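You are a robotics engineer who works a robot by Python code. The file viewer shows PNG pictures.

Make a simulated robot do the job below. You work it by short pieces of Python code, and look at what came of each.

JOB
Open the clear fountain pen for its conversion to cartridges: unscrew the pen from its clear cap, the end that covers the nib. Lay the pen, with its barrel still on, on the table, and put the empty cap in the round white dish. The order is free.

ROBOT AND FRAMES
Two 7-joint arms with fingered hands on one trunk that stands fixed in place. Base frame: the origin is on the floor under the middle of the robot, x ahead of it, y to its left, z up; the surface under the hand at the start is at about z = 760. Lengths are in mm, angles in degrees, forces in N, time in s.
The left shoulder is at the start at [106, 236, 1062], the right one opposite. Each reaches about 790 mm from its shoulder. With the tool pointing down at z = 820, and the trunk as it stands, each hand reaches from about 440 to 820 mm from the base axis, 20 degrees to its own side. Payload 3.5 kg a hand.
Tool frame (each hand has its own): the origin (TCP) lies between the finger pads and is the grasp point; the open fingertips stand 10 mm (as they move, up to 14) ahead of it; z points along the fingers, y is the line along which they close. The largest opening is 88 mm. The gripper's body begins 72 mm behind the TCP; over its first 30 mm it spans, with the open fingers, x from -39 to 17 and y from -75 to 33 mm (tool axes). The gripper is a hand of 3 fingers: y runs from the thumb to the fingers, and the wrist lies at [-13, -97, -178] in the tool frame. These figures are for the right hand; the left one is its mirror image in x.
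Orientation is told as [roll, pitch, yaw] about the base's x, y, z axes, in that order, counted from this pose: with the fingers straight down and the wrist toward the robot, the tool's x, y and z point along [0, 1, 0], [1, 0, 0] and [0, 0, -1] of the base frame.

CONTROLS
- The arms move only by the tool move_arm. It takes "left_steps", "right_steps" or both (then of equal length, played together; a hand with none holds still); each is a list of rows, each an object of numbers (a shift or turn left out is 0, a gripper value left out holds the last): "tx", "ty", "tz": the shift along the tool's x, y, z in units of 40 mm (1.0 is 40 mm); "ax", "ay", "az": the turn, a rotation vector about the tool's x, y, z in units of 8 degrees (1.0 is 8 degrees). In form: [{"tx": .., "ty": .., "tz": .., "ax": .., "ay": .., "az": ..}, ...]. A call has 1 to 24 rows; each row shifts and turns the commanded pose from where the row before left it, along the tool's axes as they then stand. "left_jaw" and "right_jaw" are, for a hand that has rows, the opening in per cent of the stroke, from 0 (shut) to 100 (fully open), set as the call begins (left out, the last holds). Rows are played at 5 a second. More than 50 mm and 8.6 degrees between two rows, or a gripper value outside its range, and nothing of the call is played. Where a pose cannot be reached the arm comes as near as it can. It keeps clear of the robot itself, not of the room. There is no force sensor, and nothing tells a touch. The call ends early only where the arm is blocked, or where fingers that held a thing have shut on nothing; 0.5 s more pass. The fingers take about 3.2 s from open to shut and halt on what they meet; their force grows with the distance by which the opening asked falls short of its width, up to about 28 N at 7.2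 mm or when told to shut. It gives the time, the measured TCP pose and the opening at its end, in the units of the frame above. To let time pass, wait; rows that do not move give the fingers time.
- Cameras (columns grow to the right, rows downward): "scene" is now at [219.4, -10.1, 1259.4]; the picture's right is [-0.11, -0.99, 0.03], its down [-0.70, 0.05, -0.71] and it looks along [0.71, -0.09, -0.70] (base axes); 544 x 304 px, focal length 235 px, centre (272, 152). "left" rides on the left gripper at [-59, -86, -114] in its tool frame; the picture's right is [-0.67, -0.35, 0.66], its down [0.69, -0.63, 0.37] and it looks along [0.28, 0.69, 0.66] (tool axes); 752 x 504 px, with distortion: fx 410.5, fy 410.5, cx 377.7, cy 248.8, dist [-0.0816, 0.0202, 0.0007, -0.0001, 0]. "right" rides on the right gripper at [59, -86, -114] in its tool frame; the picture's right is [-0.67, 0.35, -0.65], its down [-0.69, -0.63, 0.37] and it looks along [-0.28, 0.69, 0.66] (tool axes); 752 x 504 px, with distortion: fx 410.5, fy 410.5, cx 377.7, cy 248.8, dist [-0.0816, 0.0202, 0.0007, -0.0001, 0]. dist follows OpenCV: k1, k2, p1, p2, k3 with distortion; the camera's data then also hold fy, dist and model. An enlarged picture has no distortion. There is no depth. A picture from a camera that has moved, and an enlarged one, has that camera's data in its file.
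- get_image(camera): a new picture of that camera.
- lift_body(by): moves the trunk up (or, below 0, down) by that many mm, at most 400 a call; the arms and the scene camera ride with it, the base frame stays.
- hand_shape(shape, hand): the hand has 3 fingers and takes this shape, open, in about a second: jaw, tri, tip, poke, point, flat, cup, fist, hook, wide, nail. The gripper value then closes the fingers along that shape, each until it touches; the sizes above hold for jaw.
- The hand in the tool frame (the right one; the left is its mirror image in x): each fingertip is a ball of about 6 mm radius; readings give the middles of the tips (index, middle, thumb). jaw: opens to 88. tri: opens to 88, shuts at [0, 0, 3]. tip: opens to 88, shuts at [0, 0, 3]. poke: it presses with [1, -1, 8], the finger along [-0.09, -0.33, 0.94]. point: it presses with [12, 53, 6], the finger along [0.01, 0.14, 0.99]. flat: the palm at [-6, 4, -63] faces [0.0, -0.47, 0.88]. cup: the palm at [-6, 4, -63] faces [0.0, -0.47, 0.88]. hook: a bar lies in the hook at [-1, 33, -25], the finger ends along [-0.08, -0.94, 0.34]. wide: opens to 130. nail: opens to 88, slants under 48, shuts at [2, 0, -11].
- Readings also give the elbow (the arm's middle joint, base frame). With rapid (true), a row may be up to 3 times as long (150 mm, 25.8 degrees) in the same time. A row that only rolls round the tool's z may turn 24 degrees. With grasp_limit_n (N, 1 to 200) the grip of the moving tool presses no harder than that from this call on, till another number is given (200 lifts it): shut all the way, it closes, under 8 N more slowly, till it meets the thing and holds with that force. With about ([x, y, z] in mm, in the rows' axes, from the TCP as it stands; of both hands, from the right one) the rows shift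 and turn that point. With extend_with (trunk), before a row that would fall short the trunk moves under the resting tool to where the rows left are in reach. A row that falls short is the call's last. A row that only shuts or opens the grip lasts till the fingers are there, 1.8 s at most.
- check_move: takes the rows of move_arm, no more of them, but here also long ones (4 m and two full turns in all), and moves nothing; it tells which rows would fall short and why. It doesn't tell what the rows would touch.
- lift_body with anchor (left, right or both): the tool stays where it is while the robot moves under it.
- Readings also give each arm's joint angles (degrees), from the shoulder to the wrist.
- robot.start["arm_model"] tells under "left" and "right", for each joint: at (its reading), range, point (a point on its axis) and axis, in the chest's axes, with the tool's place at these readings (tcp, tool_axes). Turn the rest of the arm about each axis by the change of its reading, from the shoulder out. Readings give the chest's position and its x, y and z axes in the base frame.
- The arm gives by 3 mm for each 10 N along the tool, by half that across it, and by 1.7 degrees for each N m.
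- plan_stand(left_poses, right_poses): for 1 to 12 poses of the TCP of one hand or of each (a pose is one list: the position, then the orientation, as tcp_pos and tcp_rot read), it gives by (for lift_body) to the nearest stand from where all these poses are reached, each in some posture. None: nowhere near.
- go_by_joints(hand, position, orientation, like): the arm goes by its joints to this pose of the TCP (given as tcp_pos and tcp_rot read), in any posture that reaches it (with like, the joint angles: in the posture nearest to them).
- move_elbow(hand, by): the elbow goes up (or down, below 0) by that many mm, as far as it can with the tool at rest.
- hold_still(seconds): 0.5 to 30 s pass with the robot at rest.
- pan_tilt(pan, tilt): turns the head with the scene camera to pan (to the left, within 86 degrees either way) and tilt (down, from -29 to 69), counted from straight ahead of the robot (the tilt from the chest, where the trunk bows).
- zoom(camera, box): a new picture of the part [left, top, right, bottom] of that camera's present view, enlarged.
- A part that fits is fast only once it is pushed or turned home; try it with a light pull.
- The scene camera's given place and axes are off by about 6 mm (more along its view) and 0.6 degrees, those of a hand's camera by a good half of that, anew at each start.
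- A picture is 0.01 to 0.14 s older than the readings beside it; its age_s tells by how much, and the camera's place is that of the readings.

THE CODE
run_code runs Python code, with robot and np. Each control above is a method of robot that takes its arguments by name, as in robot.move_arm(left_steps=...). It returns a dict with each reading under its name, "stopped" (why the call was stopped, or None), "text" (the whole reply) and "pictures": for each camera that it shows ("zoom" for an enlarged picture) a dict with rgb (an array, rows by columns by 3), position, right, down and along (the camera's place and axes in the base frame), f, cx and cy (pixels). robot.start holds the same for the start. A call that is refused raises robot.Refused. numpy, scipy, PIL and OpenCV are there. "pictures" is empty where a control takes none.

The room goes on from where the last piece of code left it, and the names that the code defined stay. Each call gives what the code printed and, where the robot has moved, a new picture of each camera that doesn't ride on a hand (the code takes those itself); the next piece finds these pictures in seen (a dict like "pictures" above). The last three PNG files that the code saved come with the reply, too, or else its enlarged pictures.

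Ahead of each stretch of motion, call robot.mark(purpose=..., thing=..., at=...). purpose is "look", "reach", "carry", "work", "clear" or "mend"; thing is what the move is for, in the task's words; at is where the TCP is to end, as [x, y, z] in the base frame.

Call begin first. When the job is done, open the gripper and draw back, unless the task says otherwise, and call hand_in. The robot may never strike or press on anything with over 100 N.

Request:
begin()

```text
The code runs in /workdir/runs/start0.
t: 0.0
left_tcp_pos: [526.0, 194.4, 968.9]
left_tcp_rot: [0.0, 0.0, 0.2]
left_opening: 87.7
left_shape: jaw
left_fingertips: [[-5.3, 49.2, 2.2], [9.2, 49.8, 2.8], [-0.4, -50.6, 1.4]]
left_joint angles: [75.0, 65.7, -35.0, 122.8, 102.1, -119.6, 104.3]
left_elbow: [319.5, 453.1, 1045.2]
right_tcp_pos: [426.0, -124.3, 1050.1]
right_tcp_rot: [-0.2, 0.0, 0.0]
right_opening: 87.5
right_shape: jaw
right_fingertips: [[5.2, 49.2, 1.6], [-8.6, 49.4, 3.4], [0.9, -49.8, 0.6]]
right_joint angles: [121.0, 73.0, -66.3, 134.2, 124.3, -112.2, 125.9]
right_elbow: [304.5, -422.9, 1204.7]
trunk travel left (down, up): [-146.0, 309.0]
chest position: [49.1, 0.1, 1062.3]
chest axes: [[0.9677, -0.0001, -0.2522], [0.0, 1.0, -0.0002], [0.2522, 0.0002, 0.9677]]
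head pan, tilt: [-6.3, 30.1]
at 0 s; pictures: scene
```

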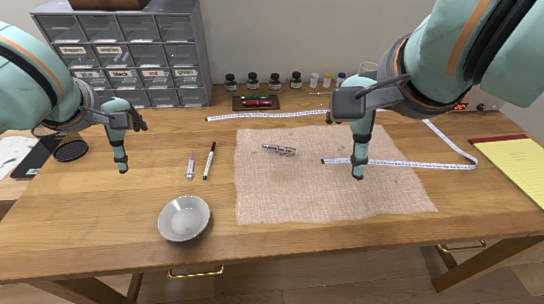

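```python
from PIL import Image
import json
print({k:(v if k not in('pictures','arm_model','text') else None) for k,v in robot.start.items()})
print(robot.start['arm_model'])
p=robot.start['pictures']['scene']
print({k:v for k,v in p.items() if k!='rgb'})
Image.fromarray(p['rgb']).resize((1632,912),Image.LANCZOS).save('a.png')
z=robot.zoom(camera='scene',box=[250,130,310,170])
zp=z['pictures']['zoom']; print({k:v for k,v in zp.items() if k!='rgb'},zp['rgb'].shape)
Image.fromarray(zp['rgb']).save('b.png')
z2=robot.zoom(camera='scene',box=[150,125,300,250])
Image.fromarray(z2['pictures']['zoom']['rgb']).save('c.png')
```

```text
{'stopped': None, 'text': None, 't': 0.0, 'left_tcp_pos': [526.0, 194.4, 968.9], 'left_tcp_rot': [0.0, 0.0, 0.2], 'left_opening': 87.7, 'left_shape': 'jaw', 'left_fingertips': [[-5.3, 49.2, 2.2], [9.2, 49.8, 2.8], [-0.4, -50.6, 1.4]], 'left_joint angles': [75.0, 65.7, -35.0, 122.8, 102.1, -119.6, 104.3], 'left_elbow': [319.5, 453.1, 1045.2], 'right_tcp_pos': [426.0, -124.3, 1050.1], 'right_tcp_rot': [-0.2, 0.0, 0.0], 'right_opening': 87.5, 'right_shape': 'jaw', 'right_fingertips': [[5.2, 49.2, 1.6], [-8.6, 49.4, 3.4], [0.9, -49.8, 0.6]], 'right_joint angles': [121.0, 73.0, -66.3, 134.2, 124.3, -112.2, 125.9], 'right_elbow': [304.5, -422.9, 1204.7], 'trunk travel left (down, up)': [-146.0, 309.0], 'chest position': [49.1, 0.1, 1062.3], 'chest axes': [[0.9677, -0.0001, -0.2522], [0.0, 1.0, -0.0002], [0.2522, 0.0002, 0.9677]], 'head pan, tilt': [-6.3, 30.1], 'pictures': None, 'arm_model': None}
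{'left': {'at': [75.04, 65.73, -35.04, 122.8, 102.09, -119.63, 104.35], 'range': [[-66.0, 170.0], [-23.0, 147.0], [-147.0, 147.0], [2.0, 144.0], [-164.0, 164.0], [-164.0, 164.0], [-172.0, 172.0]], 'point': [[35.6, 172.8, 0.5], [54.8, 235.8, 14.7], [112.6, 305.1, 20.2], [265.4, 450.3, 48.6], [307.1, 378.8, 97.0], [341.9, 205.9, 178.8], [385.0, 205.9, 144.7]], 'axis': [[0.0012, -0.9553, -0.2957], [0.2545, -0.2857, 0.9239], [-0.6393, -0.7665, -0.0609], [0.448, -0.307, -0.8397], [-0.179, 0.8894, -0.4206], [-0.9125, 0.2137, -0.3489], [-0.7851, -0.0006, 0.6194]], 'slides': [False, False, False, False, False, False, False], 'tcp': [480.8, 193.3, 31.4], 'tool_axes': [[-0.0009, 1.0, -0.0002], [0.9671, 0.0009, 0.2543], [0.2543, 0.0, -0.9671]]}, 'right': {'at': [120.99, 73.02, -66.33, 134.22, 124.26, -112.24, 125.9], 'range': [[-66.0, 170.0], [-23.0, 147.0], [-147.0, 147.0], [2.0, 144.0], [-164.0, 164.0], [-164.0, 164.0], [-172.0, 172.0]], 'point': [[35.6, -173.2, 0.4], [52.6, -231.7, 29.3], [95.9, -295.4, 76.5], [209.7, -423.6, 202.5], [226.8, -332.5, 227.3], [223.2, -138.2, 233.3], [266.5, -138.2, 199.3]], 'axis': [[-0.0011, -0.9554, 0.2953], [0.5181, -0.2531, -0.817], [0.4795, -0.7051, 0.5225], [-0.7589, -0.0342, 0.6503], [-0.0185, 0.9994, 0.0308], [0.8266, 0.5084, 0.2416], [0.7859, 0.0, -0.6184]], 'slides': [False, False, False, False, False, False, False], 'tcp': [362.3, -125.5, 86.1], 'tool_axes': [[-0.0005, 1.0, -0.0006], [0.9668, 0.0006, 0.2554], [0.2554, -0.0005, -0.9668]]}}
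{'position': array([ 219.4,  -10.1, 1259.4]), 'right': array([-0.1054, -0.994 ,  0.0277]), 'down': array([-0.7008,  0.0545, -0.7113]), 'along': array([ 0.7055, -0.0943, -0.7024]), 'f': 235.0, 'cx': 272.0, 'cy': 152.0, 'age_s': 0.026}
{'position': array([ 219.4,  -10.1, 1259.4]), 'right': array([-0.1054, -0.994 ,  0.0277]), 'down': array([-0.7008,  0.0545, -0.7113]), 'along': array([ 0.7055, -0.0943, -0.7024]), 'f': 1785.9, 'cx': 211.2, 'cy': 167.2, 'age_s': 0.026} (304, 544, 3)
at 0 s; pictures: a.png, b.png, c.png
```

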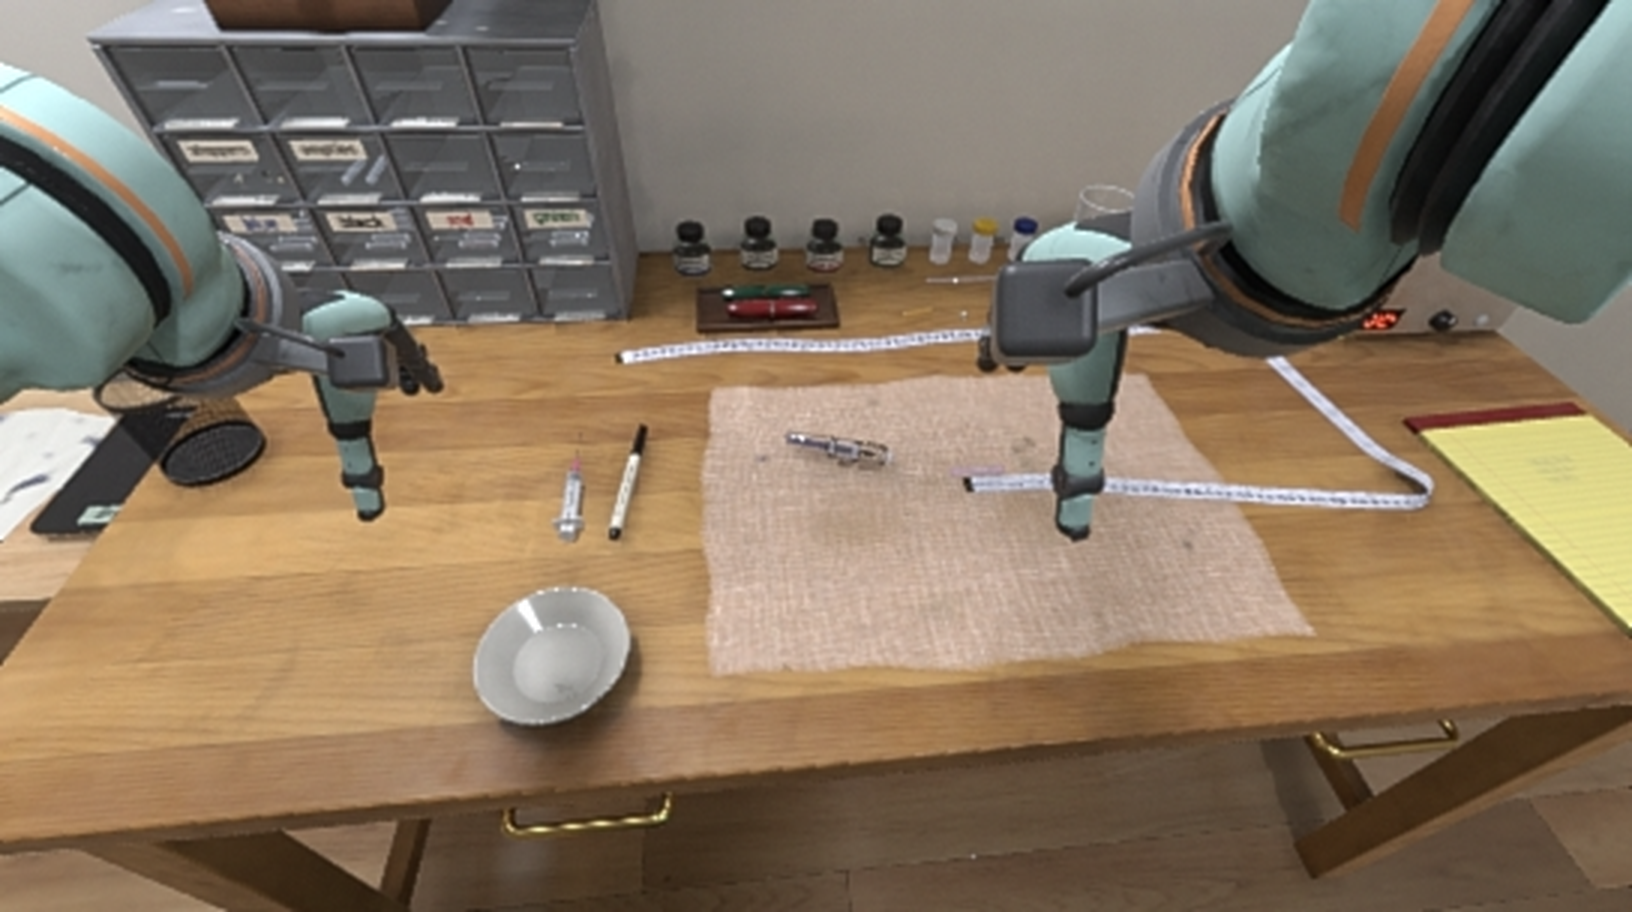

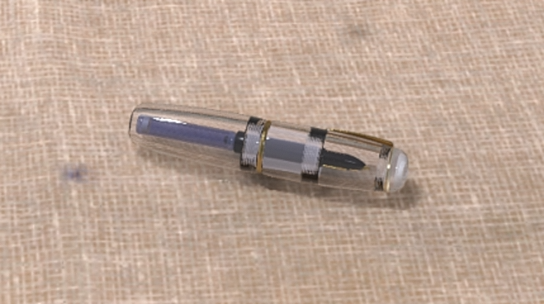

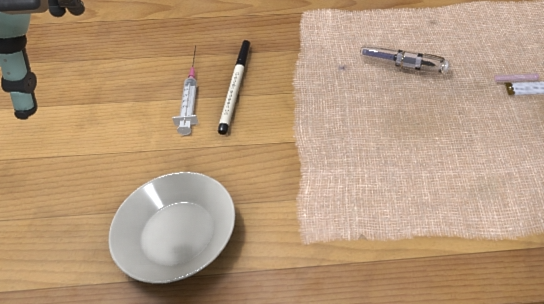

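```python
import cv2
def ray(p,u,v):
    if 'dist' in p and p.get('dist') is not None:
        K=np.array([[p['f'],0,p['cx']],[0,p.get('fy',p['f']),p['cy']],[0,0,1]])
        x,y=cv2.undistortPoints(np.array([[[u,v]]],float),K,np.array(p['dist'],float))[0,0]
    else:
        x=(u-p['cx'])/p['f'];y=(v-p['cy'])/p['f']
    d=np.array(p['along'])+x*np.array(p['right'])+y*np.array(p['down'])
    return np.array(p['position']),d/np.linalg.norm(d)
def onz(p,u,v,z):
    o,d=ray(p,u,v);return o+d*(z-o[2])/d[2]
def proj(p,X):
    d=np.array(X,float)-p['position'];x=d@p['right']/(d@p['along']);y=d@p['down']/(d@p['along'])
    if p.get('dist') is not None:
        k1,k2,p1,p2,k3=p['dist'];r2=x*x+y*y;s=1+k1*r2+k2*r2*r2+k3*r2**3
        x,y=x*s+2*p1*x*y+p2*(r2+2*x*x),y*s+p1*(r2+2*y*y)+2*p2*x*y
    return np.array([p['cx']+p['f']*x,p['cy']+p['f']*y])
np.set_printoptions(precision=2,suppress=True)
for uv in [(130,122),(262,146),(408,172),(316,155)]: print(onz(zp,*uv,769))
print(onz(p,184,219,790))
L=robot.get_image(camera='left')['pictures']['left'];R=robot.get_image(camera='right')['pictures']['right']
Image.fromarray(L['rgb']).save('a.png');Image.fromarray(R['rgb']).save('b.png')
print({k:v for k,v in R.items() if k!='rgb'})
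z=robot.zoom(camera='scene',box=[258,137,302,162]);zp2=z['pictures']['zoom']
Image.fromarray(zp2['rgb']).resize((1632,912),Image.LANCZOS).save('c.png')
```

```text
[740.11 -46.21 769.  ]
[722.29 -97.28 769.  ]
[ 703.33 -152.54  769.  ]
[ 715.57 -117.92  769.  ]
[498.9  140.35 790.  ]
{'position': array([ 340.3,  -66.2, 1165.9]), 'right': array([ 0.35, -0.67,  0.66]), 'down': array([-0.63, -0.69, -0.37]), 'along': array([ 0.69, -0.29, -0.66]), 'f': 410.5, 'cx': 377.7, 'cy': 248.8, 'fy': 410.5, 'dist': array([-0.08,  0.02,  0.  , -0.  ,  0.  ]), 'model': 'radial', 'age_s': 0.049}
at 0 s; pictures: a.png, b.png, c.png
```

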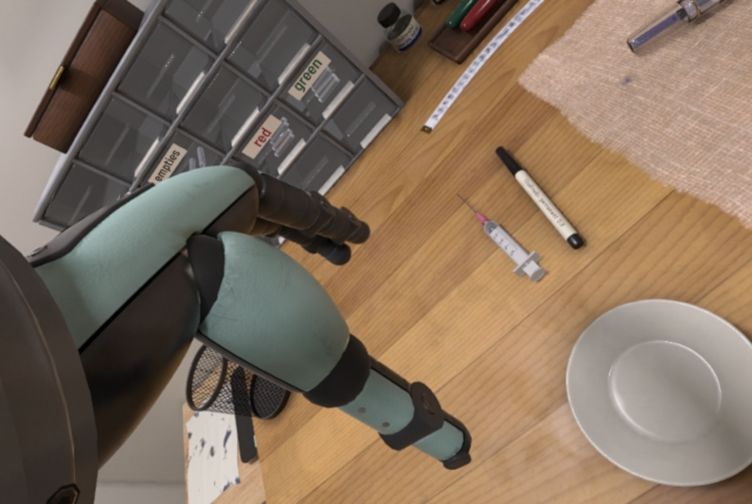

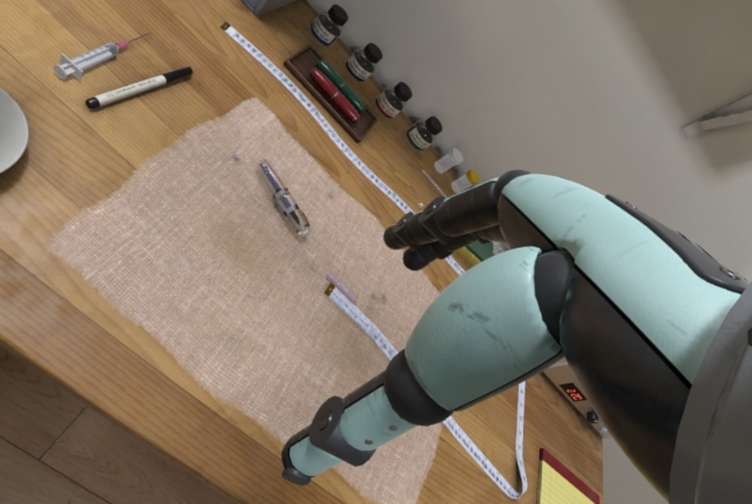

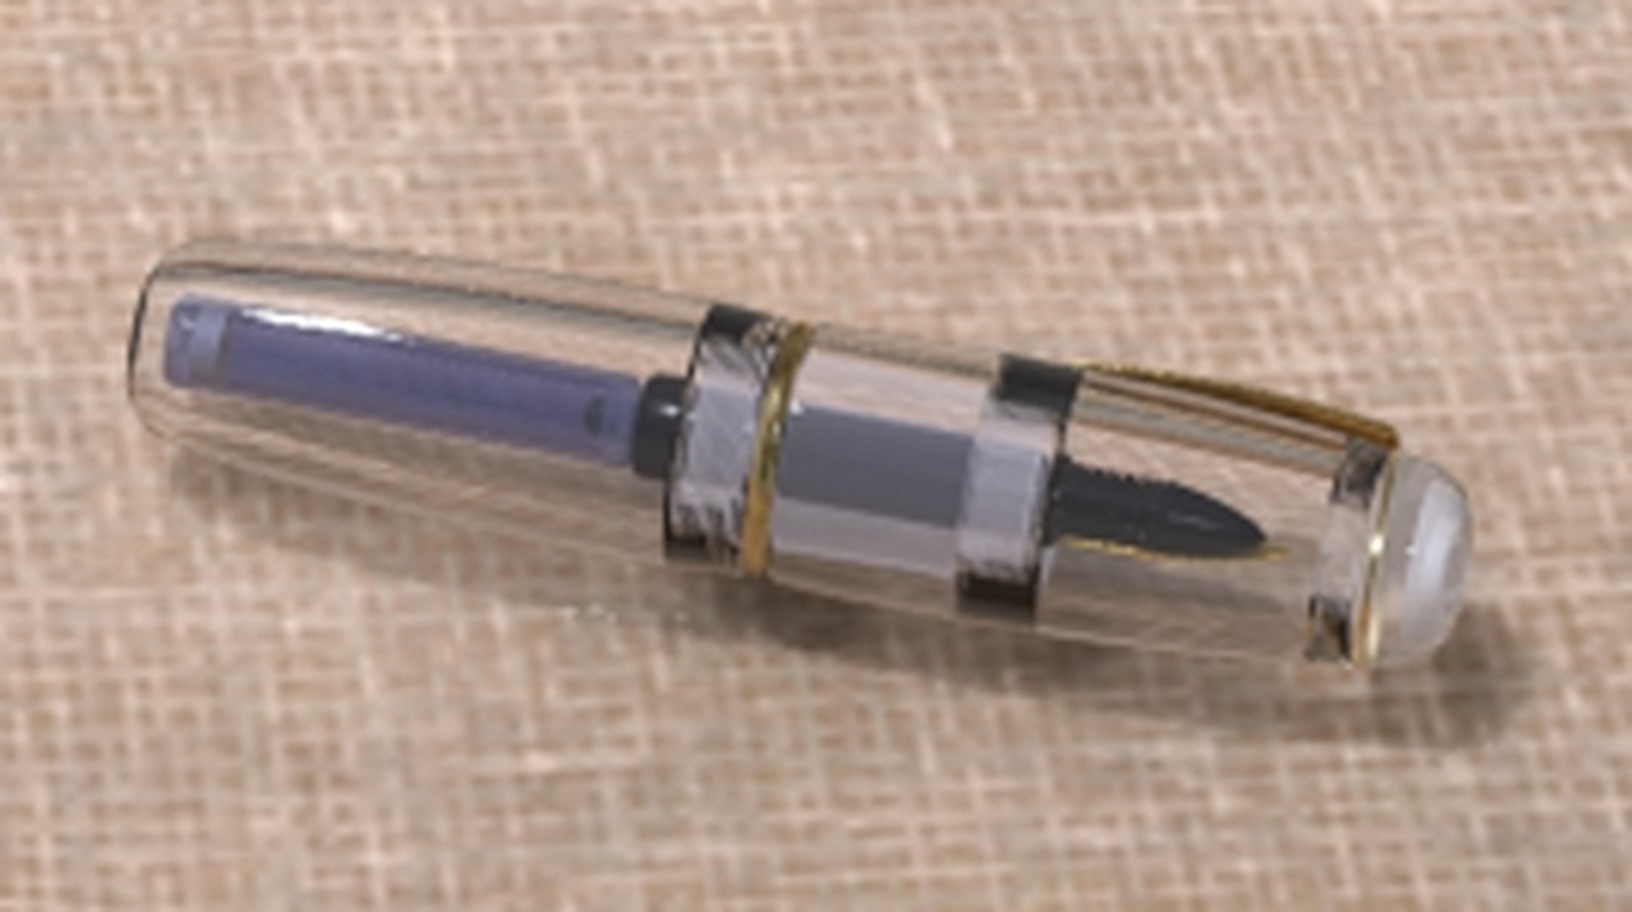

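```python
zr=robot.zoom(camera='right',box=[220,150,355,245])['pictures']['zoom']
zl=robot.zoom(camera='left',box=[610,0,752,95])['pictures']['zoom']
print(zr['rgb'].shape)
def sv(p,n,s=2):
    a=p['rgb'];Image.fromarray(a).resize((int(a.shape[1]*s),int(a.shape[0]*s)),Image.LANCZOS).save(n)
sv(zr,'a.png');sv(zl,'b.png')
zd=robot.zoom(camera='scene',box=[135,190,235,248])['pictures']['zoom'];sv(zd,'c.png')
```

```text
(503, 752, 3)
at 0 s; pictures: a.png, b.png, c.png
```

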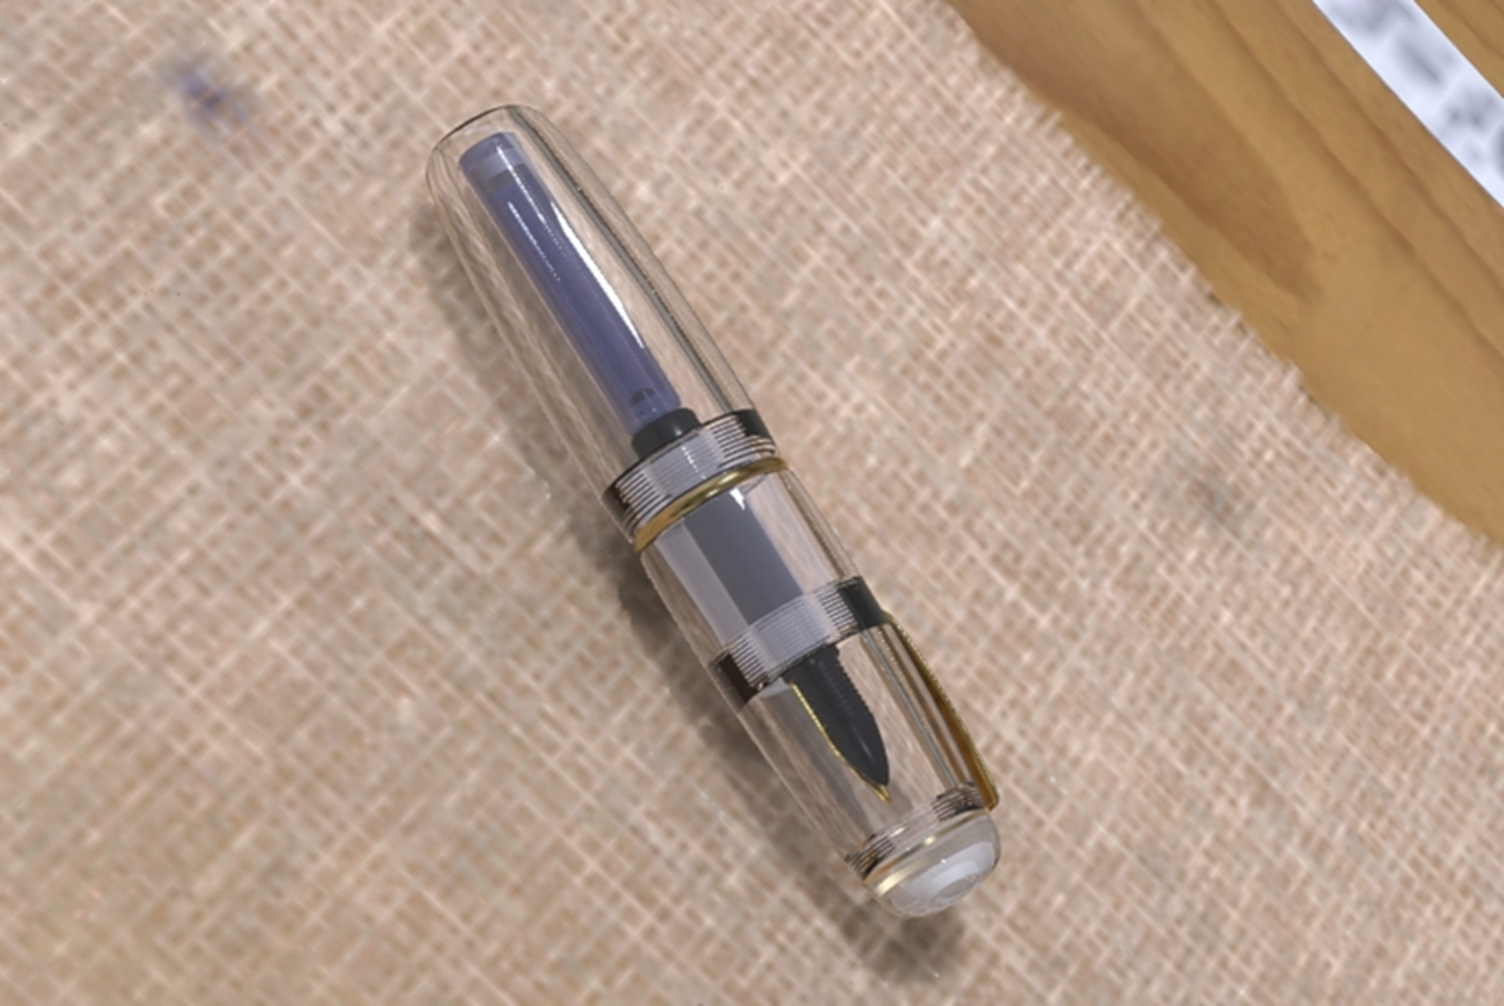

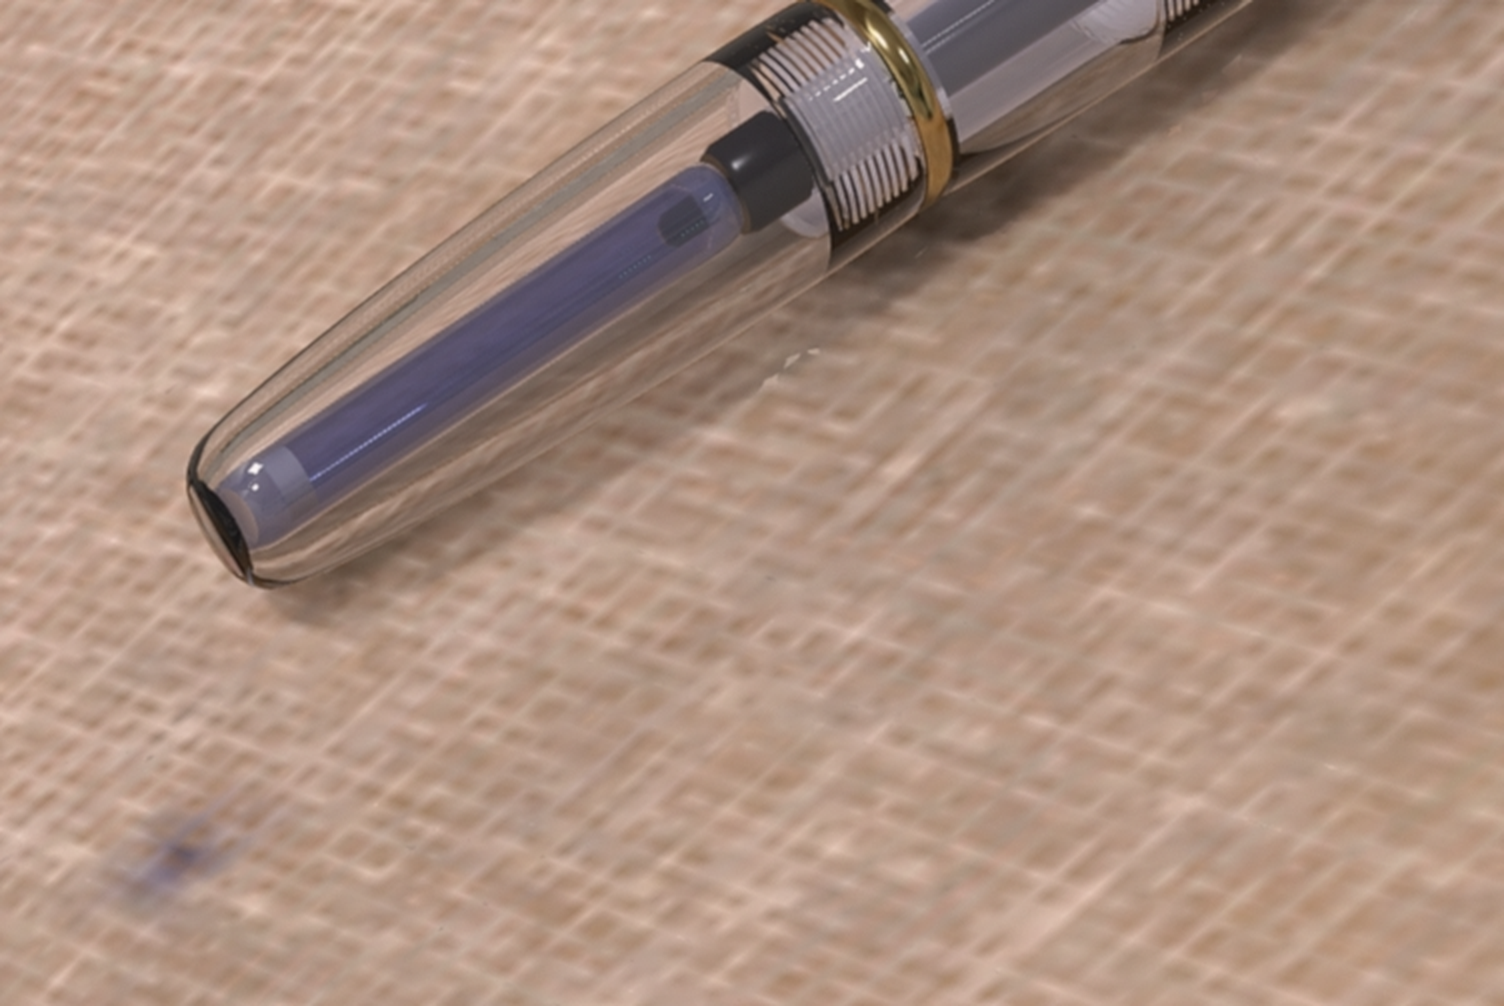

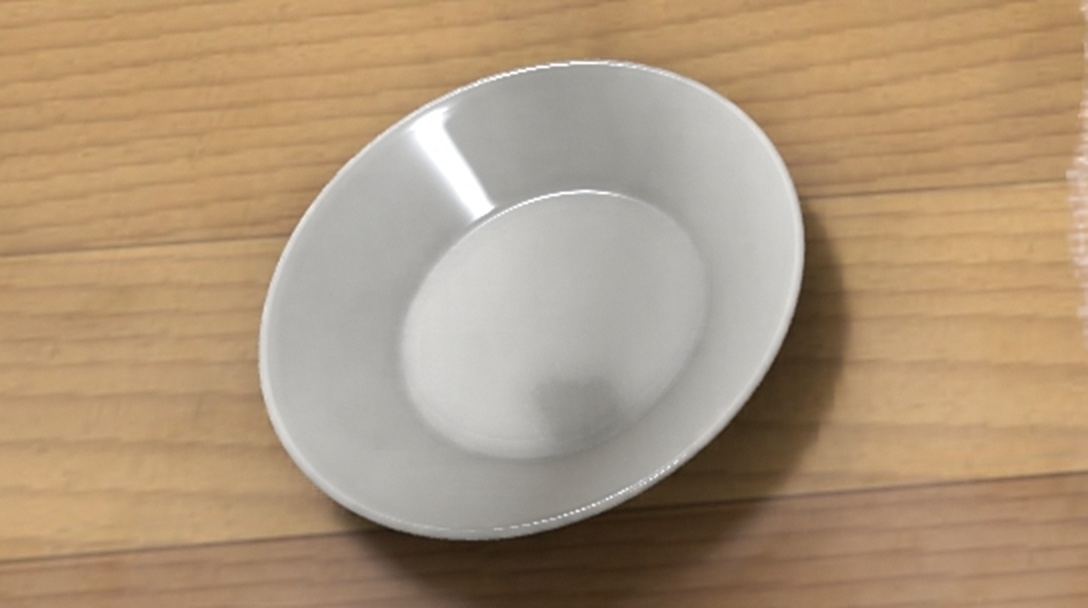

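```python
def tri(obs):
    A=np.zeros((3,3));b=np.zeros(3);rs=[ray(*o) for o in obs]
    for o,d in rs:
        M=np.eye(3)-np.outer(d,d);A+=M;b+=M@o
    X=np.linalg.solve(A,b)
    return X,[round(float(np.linalg.norm(np.cross(X-o,d))),1) for o,d in rs]
print('spot',tri([(zr,207/2,97/2),(zl,180/2,856/2),(zp,73,173)]),tri([(zr,207/2,97/2),(zl,180/2,856/2)]))
print('nipple',tri([(zr,643/2,402/2),(zl,683/2,222/2),(zp2,597/3,414/3)]),tri([(zr,643/2,402/2),(zl,683/2,222/2)]))
print('cart end',tri([(zr,486/2,148/2),(zl,240/2,510/2),(zp2,177/3,340/3)]),tri([(zr,486/2,148/2),(zl,240/2,510/2)]))
print('tape end',tri([(R,225,26),(L,427,129),(p,620/3,358/3)]),tri([(R,225,26),(L,427,129)]))
print('marker ends',tri([(R,88,104),(L,579,245)]),tri([(R,191,71),(L,500,150)]))
for zz in (768,772,776):
    print(zz,[onz(zr,u/2,v/2,zz) for u,v in [(472,122),(712,507),(945,900),(634,550),(790,462),(887,800)]])
```

```text
spot (array([696.92, -17.41, 770.53]), [6.4, 5.0, 11.1]) (array([695.77, -15.6 , 764.03]), [1.0, 1.0])
nipple (array([703.91, -76.47, 777.55]), [6.4, 4.8, 11.0]) (array([701.19, -74.19, 773.19]), [0.9, 0.9])
cart end (array([716.22, -43.3 , 776.69]), [6.5, 4.7, 11.1]) (array([713.43, -40.73, 772.52]), [1.0, 1.0])
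tape end (array([856.22, 131.49, 775.35]), [7.0, 7.7, 14.6]) (array([854.59, 135.22, 768.31]), [0.1, 0.1])
marker ends (array([605.51, 116.35, 769.1 ]), [1.6, 1.6]) (array([742.31,  99.85, 768.39]), [0.1, 0.1])
768 [array([717.72, -37.12, 768.  ]), array([700.31, -88.59, 768.  ]), array([ 681.03, -140.51,  768.  ]), array([686.65, -85.43, 768.  ]), array([714.79, -91.72, 768.  ]), array([ 686.09, -127.39,  768.  ])]
772 [array([713.93, -37.41, 772.  ]), array([696.69, -88.37, 772.  ]), array([ 677.6 , -139.76,  772.  ]), array([683.17, -85.24, 772.  ]), array([711.03, -91.46, 772.  ]), array([ 682.61, -126.78,  772.  ])]
776 [array([710.13, -37.71, 776.  ]), array([693.07, -88.14, 776.  ]), array([ 674.18, -139.01,  776.  ]), array([679.68, -85.04, 776.  ]), array([707.26, -91.21, 776.  ]), array([ 679.14, -126.16,  776.  ])]
at 0 s; pictures: none, as the robot has not moved
```

```python
from scipy.spatial.transform import Rotation as Ro, Slerp
R0=np.array([[0,1,0],[1,0,0],[0,0,-1.]]).T
def rot2R(r): return Ro.from_euler('xyz',r,degrees=True).as_matrix()@R0
def R2rot(M): return Ro.from_matrix(M@R0.T).as_euler('xyz',degrees=True)
def Rv(ax,deg): ax=np.array(ax,float);return Ro.from_rotvec(ax/np.linalg.norm(ax)*np.radians(deg)).as_matrix()
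S=dict(robot.start)
def pose(h,s=None):
    s=s or S;return np.array(s[h+'_tcp_pos'],float),rot2R(s[h+'_tcp_rot'])
def row(P0,M0,P1,M1):
    t=M0.T@(P1-P0)/40;a=np.degrees(Ro.from_matrix(M0.T@M1).as_rotvec())/8
    return dict(tx=float(t[0]),ty=float(t[1]),tz=float(t[2]),ax=float(a[0]),ay=float(a[1]),az=float(a[2]))
def rows(ps): return [row(*ps[i],*ps[i+1]) for i in range(len(ps)-1)]
AM=robot.start['arm_model']
def fk(h,q,s=None):
    s=s or S;m=AM[h];C=np.array(s['chest axes']).T;c=np.array(s['chest position'])
    M=np.eye(3);t=np.zeros(3);pts=[];axs=[]
    for i in range(7):
        a=np.array(m['axis'][i]);pt=np.array(m['point'][i])
        pts.append(c+C@(M@pt+t));axs.append(C@M@a)
        Q=Rv(a,q[i]-m['at'][i]);t=M@(pt-Q@pt)+t;M=M@Q
    return c+C@(M@np.array(m['tcp'])+t),C@M@np.array(m['tool_axes']).T,np.array(pts),np.array(axs)
print(fk('right',S['right_joint angles']))
Pl,Ml=pose('left');Pr,Mr=pose('right')
Mg=rot2R([0,0,-19.5])
r=robot.check_move(left_steps=rows([(Pl,Ml),(np.array([704,-67,840.]),Mg),(np.array([704,-67,778.]),Mg),(np.array([600,20,960.]),Mg)]))
print(r)
```

```text
(array([ 421.26, -125.13, 1054.4 ]), array([[-0.,  1.,  0.],
       [ 1.,  0.,  0.],
       [ 0.,  0., -1.]]), array([[  83.65, -173.1 , 1053.74],
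       [ 107.39, -231.6 , 1077.44],
       [ 161.22, -295.27, 1112.22],
       [ 303.15, -423.4 , 1205.51],
       [ 325.92, -332.29, 1225.22],
       [ 323.89, -138.  , 1231.98],
       [ 357.19, -137.95, 1188.14]]), array([[ 0.07, -0.96,  0.29],
       [ 0.3 , -0.25, -0.92],
       [ 0.6 , -0.7 ,  0.38],
       [-0.57, -0.03,  0.82],
       [-0.01,  1.  ,  0.03],
       [ 0.86,  0.51,  0.03],
       [ 0.6 ,  0.  , -0.8 ]]))
{'stopped': None, 'text': 'every row is in reach\nleft fingertips at the last pose, as now bent (base frame): [[643.0, -2.0, 959.0], [649.0, 11.0, 958.0], [551.0, 36.0, 960.0]]', 'every row is in reach': '', 'left fingertips at the last pose, as now bent (base frame)': [[643.0, -2.0, 959.0], [649.0, 11.0, 958.0], [551.0, 36.0, 960.0]], 'pictures': {}}
at 0 s; pictures: scene
```

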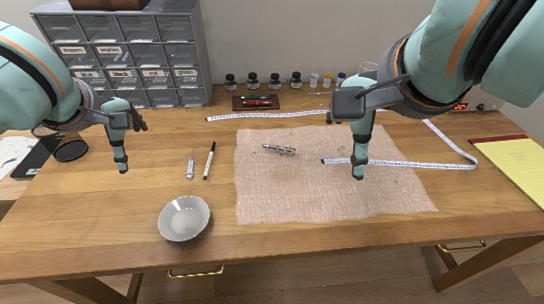

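```python
def ik(h,q,P,M,it=60,w=None):
    q=np.array(q,float);rg=np.array(AM[h]['range'])
    for k in range(it):
        p_,M_,pts,axs=fk(h,q)
        U,_,Vt=np.linalg.svd(M_);M_=U@Vt
        e=np.r_[(P-p_)/300,Ro.from_matrix(M@M_.T).as_rotvec()]
        if np.linalg.norm(e)<1e-3:break
        J=np.vstack([np.cross(axs,p_-pts).T/300,axs.T])
        free=np.ones(7)
        for _ in range(3):
            Jf=J*free;dq=Jf.T@np.linalg.solve(Jf@Jf.T+1e-3*np.eye(6),e)
            qn=q+np.degrees(dq);bad=((qn<rg[:,0]+2)|(qn>rg[:,1]-2))&(free>0)
            if not bad.any():break
            free[bad]=0
        dq=np.degrees(dq);q=np.clip(q+dq/max(1,abs(dq).max()/8),rg[:,0],rg[:,1])
    return q,np.linalg.norm(e)
def interp(A,B,n):
    sl=Slerp([0,1],Ro.from_matrix([A[1],B[1]]))
    return [(A[0]+(B[0]-A[0])*t,sl(t).as_matrix()) for t in np.linspace(0,1,n+1)[1:]]
def Mroll(d,phi):
    d=np.array(d,float);d/=np.linalg.norm(d);x=np.array([0,0,1.])-d*d[2];x/=np.linalg.norm(x)
    return np.array([x,np.cross(d,x),d]).T@Rv([0,0,1],phi)
def dirv(az,el): a,e=np.radians([az,el]);return np.array([np.sin(a)*np.cos(e),np.cos(a)*np.cos(e),-np.sin(e)])
for Pc,az,el in [((560,-30,980),20,10),((560,0,980),35,15)]:
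    Pc=np.array(Pc,float);d=dirv(az,el);q=S['right_joint angles']
    for P_,M_ in interp((Pr,Mr),(Pc,Mroll(d,0)),15): q,e=ik('right',q,P_,M_)
    q0=q;print(Pc,az,el)
    for sg in(1,-1):
        q=q0
        for ph in range(0,361,10):
            q,e=ik('right',q,Pc,Mroll(d,sg*ph))
            if ph%30==0 or e>.01:print(sg*ph,q.round(0),round(e,3),fk('right',q)[2][3].round(0))
            if e>.01:break
```

```text
[560. -30. 980.] 20 10
0 [ 59.  54. -46. 126.  20. -55. 162.] 0.0 [ 308. -427.  942.]
30 [ 59.  46. -34. 124.  56. -77. 169.] 0.0 [ 321. -399.  925.]
60 [  60.  -20.   20.  117.   73. -155.  170.] 0.0 [ 285. -102.  859.]
70 [  63.  -20.   26.  111.   74. -155.  170.] 0.11 [ 294. -101.  869.]
0 [ 59.  54. -46. 126.  20. -55. 162.] 0.0 [ 308. -427.  942.]
-30 [ 52.  51. -44. 120. -18. -32. 152.] 0.0 [ 287. -427.  912.]
-60 [ 38.  31. -22. 109. -66.  10. 138.] 0.0 [ 247. -363.  823.]
-90 [ 40.  20.  -9.  97. -66.  48.  89.] 0.0 [ 257. -311.  809.]
-120 [ 48.  23.  -9.  86. -67.  71.  55.] 0.001 [ 295. -318.  840.]
-150 [ 57.  30. -15.  80. -73.  88.  26.] 0.0 [ 330. -333.  883.]
-180 [ 65.  36. -22.  79. -82.  96.   3.] 0.0 [ 351. -348.  925.]
-210 [ 70.  41. -28.  85. -92.  97. -14.] 0.0 [ 359. -364.  959.]
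-240 [  73.   47.  -33.   95. -103.   92.  -24.] 0.0 [ 359. -382.  983.]
-270 [  74.   52.  -38.  107. -118.   83.  -30.] 0.0 [ 352. -400.  998.]
-300 [  74.   56.  -44.  118. -138.   74.  -32.] 0.0 [ 342. -416. 1005.]
-330 [  83.   66.  -63.  123. -155.   54.  -25.] 0.066 [ 329. -440. 1058.]
[560.   0. 980.] 35 15
0 [ 60.  35. -44. 126.  24. -92. 167.] 0.0 [ 334. -346.  897.]
30 [  53.    8.  -21.  123.   42. -118.  168.] 0.0 [ 303. -228.  832.]
60 [  54.  -17.    3.  116.   46. -133.  168.] 0.106 [ 271. -114.  840.]
0 [ 60.  35. -44. 126.  24. -92. 167.] 0.0 [ 334. -346.  897.]
-30 [ 63.  46. -57. 124.  -4. -70. 158.] 0.0 [ 332. -388.  930.]
-60 [ 67.  53. -65. 118. -36. -52. 156.] 0.0 [ 330. -411.  960.]
-90 [ 72.  57. -71. 111. -73. -41. 165.] 0.0 [ 334. -421.  990.]
-110 [ 78.  60. -76. 107. -93. -39. 170.] 0.032 [ 339. -423. 1017.]
at 0 s; pictures: none, as the robot has not moved
```

```python
res=[]
for Pc in [(520,-20,980),(600,-20,980),(560,-80,980)]:
  for az in(-15,0,15):
    for el in (5,20,35):
        Pc=np.array(Pc,float);d=dirv(az,el);q=S['right_joint angles']
        for P_,M_ in interp((Pr,Mr),(Pc,Mroll(d,0)),12): q,e0=ik('right',q,P_,M_,20)
        q0=q;out=[];j6=[];mx=0
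        for sg in(1,-1):
            q=q0
            for ph in range(0,421,15):
                qp=q;q,e=ik('right',q,Pc,Mroll(d,sg*ph),20)
                if e>.01 or abs(q[6])>168 or abs(q[4])>160:break
                j6.append(q[5]);mx=max(mx,abs(q-qp).max())
            out.append(sg*(ph-15))
        print(Pc,az,el,q0.round(0),round(e0,3),out,(round(min(j6)),round(max(j6)),round(mx)) if j6 else None)
```

```text
[520. -20. 980.] -15 5 [ 54.  54. -37. 111. 110. -24.  58.] 0.0 [105, -75] (-93, -24, 26)
[520. -20. 980.] -15 20 [ 63.  60. -42. 114.  96. -32.  75.] 0.0 [105, -90] (-94, -31, 31)
[520. -20. 980.] -15 35 [ 72.  61. -45. 115.  91. -47.  85.] 0.0 [90, -90] (-96, -39, 30)
[520. -20. 980.] 0 5 [ 50.  54. -38. 122.  40. -26. 126.] 0.0 [105, -375] (-74, 112, 17)
[520. -20. 980.] 0 20 [ 62.  61. -44. 125.  53. -39. 124.] 0.0 [60, -405] (-73, 108, 16)
[520. -20. 980.] 0 35 [ 74.  63. -50. 125.  66. -54. 122.] 0.0 [45, -375] (-83, 106, 22)
[520. -20. 980.] 15 5 [ 51.  52. -43. 131.  15. -50. 161.] 0.001 [0, -315] (-50, 98, 26)
[520. -20. 980.] 15 20 [ 66.  59. -50. 132.  35. -62. 158.] 0.0 [15, -330] (-71, 97, 21)
[520. -20. 980.] 15 35 [ 81.  61. -57. 131.  55. -73. 153.] 0.0 [15, -345] (-83, 96, 16)
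[600. -20. 980.] -15 5 [ 59.  42. -31.  90. 122. -39.  46.] 0.001 [75, -60] (-82, -39, 22)
[600. -20. 980.] -15 20 [ 67.  48. -38.  92. 112. -43.  57.] 0.0 [105, -75] (-116, -43, 25)
[600. -20. 980.] -15 35 [ 75.  51. -44.  94. 103. -51.  67.] 0.0 [90, -90] (-109, -50, 25)
[600. -20. 980.] 0 5 [ 61.  51. -43. 103.  63. -16. 100.] 0.0 [105, -135] (-87, 130, 22)
[600. -20. 980.] 0 20 [ 68.  54. -45. 105.  69. -33. 101.] 0.0 [105, -375] (-90, 156, 29)
[600. -20. 980.] 0 35 [ 77.  55. -49. 105.  75. -49. 103.] 0.0 [90, -105] (-94, -23, 40)
[600. -20. 980.] 15 5 [ 56.  46. -39. 113.  23. -38. 145.] 0.0 [45, -330] (-60, 107, 18)
[600. -20. 980.] 15 20 [ 68.  53. -47. 114.  40. -50. 142.] 0.0 [30, -345] (-69, 105, 17)
[600. -20. 980.] 15 35 [ 80.  55. -54. 113.  57. -63. 136.] 0.0 [30, -360] (-83, 106, 17)
[560. -80. 980.] -15 5 [ 51.  53. -28. 100. 132. -38.  42.] 0.0 [75, -75] (-101, -37, 20)
[560. -80. 980.] -15 20 [ 60.  61. -36. 103. 121. -40.  52.] 0.0 [90, -60] (-90, -40, 22)
[560. -80. 980.] -15 35 [ 69.  65. -42. 105. 110. -47.  63.] 0.0 [90, -75] (-99, -47, 25)
[560. -80. 980.] 0 5 [ 55.  66. -43. 114.  67.  -8.  99.] 0.001 [105, -405] (-82, 130, 28)
[560. -80. 980.] 0 20 [ 62.  69. -44. 116.  73. -26.  99.] 0.0 [90, -405] (-85, 126, 26)
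[560. -80. 980.] 0 35 [ 71.  70. -47. 117.  79. -43. 101.] 0.0 [75, -105] (-93, -20, 40)
[560. -80. 980.] 15 5 [ 46.  58. -34. 123.  22. -33. 148.] 0.0 [45, -345] (-51, 108, 18)
[560. -80. 980.] 15 20 [ 61.  67. -44. 125.  40. -45. 144.] 0.0 [30, -345] (-62, 106, 16)
[560. -80. 980.] 15 35 [ 75.  70. -52. 125.  58. -58. 137.] 0.0 [30, -360] (-79, 105, 16)
at 0 s; pictures: none, as the robot has not moved
```

```python
import time
def chk(Pc,az,el,ph0,n=14,st=30):
    Pc=np.array(Pc,float);d=dirv(az,el)
    ps=[(Pr,Mr),(Pc-50*d,Mroll(d,ph0))]+[(Pc,Mroll(d,ph0-st*i)) for i in range(n+1)]
    t=time.time();r=robot.check_move(right_steps=rows(ps))
    print(Pc,az,el,ph0,'|',r['text'][:420].replace('\n',' / '),round(time.time()-t,1))
for a in [((600,-20,980),15,20,30),((520,-20,980),0,20,30),((560,-80,980),15,20,30),((600,-20,980),15,35,30),((600,-20,980),25,20,0),((560,-40,980),8,25,30)]: chk(*a)
```

```text
[600. -20. 980.] 15 20 30 | right hand would fall short: row 16 (row 16: joint 5 at its end (1 is at the shoulder); short by 2.0 mm and 31.0 degrees; another posture of the arm reaches the last pose; with extend_with the robot looks for a place from which the rows are in reach) / right fingertips at the last pose, as now bent (base frame): [[640.0, -20.0, 1009.0], [647.0, -25.0, 998.0], [555.0, -17.0, 959.0]] 2.5
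[520. -20. 980.] 0 20 30 | every row is in reach / right fingertips at the last pose, as now bent (base frame): [[558.0, -9.0, 1009.0], [566.0, -12.0, 998.0], [475.0, -28.0, 959.0]] 0.4
[560. -80. 980.] 15 20 30 | every row is in reach / right fingertips at the last pose, as now bent (base frame): [[600.0, -80.0, 1009.0], [607.0, -85.0, 998.0], [515.0, -77.0, 959.0]] 0.6
[600. -20. 980.] 15 35 30 | every row is in reach / right fingertips at the last pose, as now bent (base frame): [[642.0, -14.0, 1005.0], [648.0, -21.0, 995.0], [553.0, -23.0, 962.0]] 0.3
[600. -20. 980.] 25 20 0 | right hand would fall short: row 14, 15, 16 (row 14: joint 5 at its end (1 is at the shoulder); short by 0.0 mm and 21.0 degrees; another posture of the arm reaches the last pose; with extend_with the robot looks for a place from which the rows are in reach) / right fingertips at the last pose, as now bent (base frame): [[624.0, -14.0, 1024.0], [635.0, -20.0, 1018.0], [570.0, -23.0, 942.0]] 3.4
[560. -40. 980.] 8 25 30 | every row is in reach / right fingertips at the last pose, as now bent (base frame): [[600.0, -32.0, 1008.0], [607.0, -37.0, 997.0], [514.0, -44.0, 960.0]] 0.4
at 0 s; pictures: scene
```

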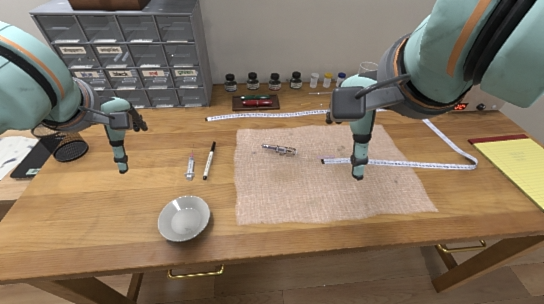

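```python
def upd(r,show=True):
    for k,v in r.items():
        if k not in('pictures',):S[k]=v
    if show:
        print('stopped:',r.get('stopped'),'t',r.get('t'))
        for h in('left','right'):print(h,S[h+'_tcp_pos'],S[h+'_tcp_rot'],S[h+'_opening'],S[h+'_fingertips'],S[h+'_joint angles'])
    return r
def path(A,B,n,via=None,ease=True):
    sl=Slerp([0,1],Ro.from_matrix([A[1],B[1]]))
    w=np.ones(n)
    if ease and n>=3:w[0]=w[-1]=.5
    ts=np.r_[0,np.cumsum(w)/w.sum()].clip(0,1);out=[]
    for t in ts:
        c=[np.array(A[0],float)]+[np.array(v,float) for v in (via or [])]+[np.array(B[0],float)]
        while len(c)>1:c=[c[i]*(1-t)+c[i+1]*t for i in range(len(c)-1)]
        out.append((c[0],sl(t).as_matrix()))
    return out
Eb=np.array([713.8,-38.0,772]);Ec=np.array([677.6,-140,772]);u=(Ec-Eb)/np.linalg.norm(Ec-Eb)
G=Eb+36*u;print(G,np.degrees(np.arctan2(-u[0],-u[1])))
pre=np.array([G[0],G[1],825.])
robot.mark(purpose='reach',thing='barrel of the clear fountain pen',at=[G[0],G[1],777])
r=upd(robot.move_arm(left_steps=rows(path(pose('left'),(pre,Mg),15,via=[(G[0]-25,G[1]+35,920)])),left_jaw=50))
L=robot.get_image(camera='left')['pictures']['left'];R=robot.get_image(camera='right')['pictures']['right']
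def zoomat(cam,pic,X,half):
    c=proj(pic,X);H,W=pic['rgb'].shape[:2];hw=half;hh=half*H/W
    c=np.clip(c,[hw,hh],[W-hw,H-hh])
    return robot.zoom(camera=cam,box=[float(c[0]-hw),float(c[1]-hh),float(c[0]+hw),float(c[1]+hh)])['pictures']['zoom']
zl=zoomat('left',L,Eb+54*u,170);zr=zoomat('right',R,Eb+45*u+[0,0,25],110)
sv(L,'a.png');sv(zl,'b.png');sv(zr,'c.png')
```

```text
[701.76 -71.93 772.  ] 19.539873621317657
stopped: None t 3.5
left [701.9, -73.2, 823.1] [0.1, 0.3, -19.7] 44.0 [[-4.9, 27.9, 3.3], [9.5, 27.8, 3.0], [0.5, -29.7, 1.7]] [91.7, 7.7, -49.5, 40.2, 62.8, -71.8, 49.9]
right [424.4, -126.1, 1052.0] [-0.1, 0.1, 0.0] 87.8 [[5.2, 49.2, 1.6], [-8.6, 49.4, 3.4], [0.9, -49.8, 0.6]] [121.1, 73.1, -66.3, 134.2, 124.5, -112.3, 125.9]
at 4 s; pictures: scene, a.png, b.png, c.png
```

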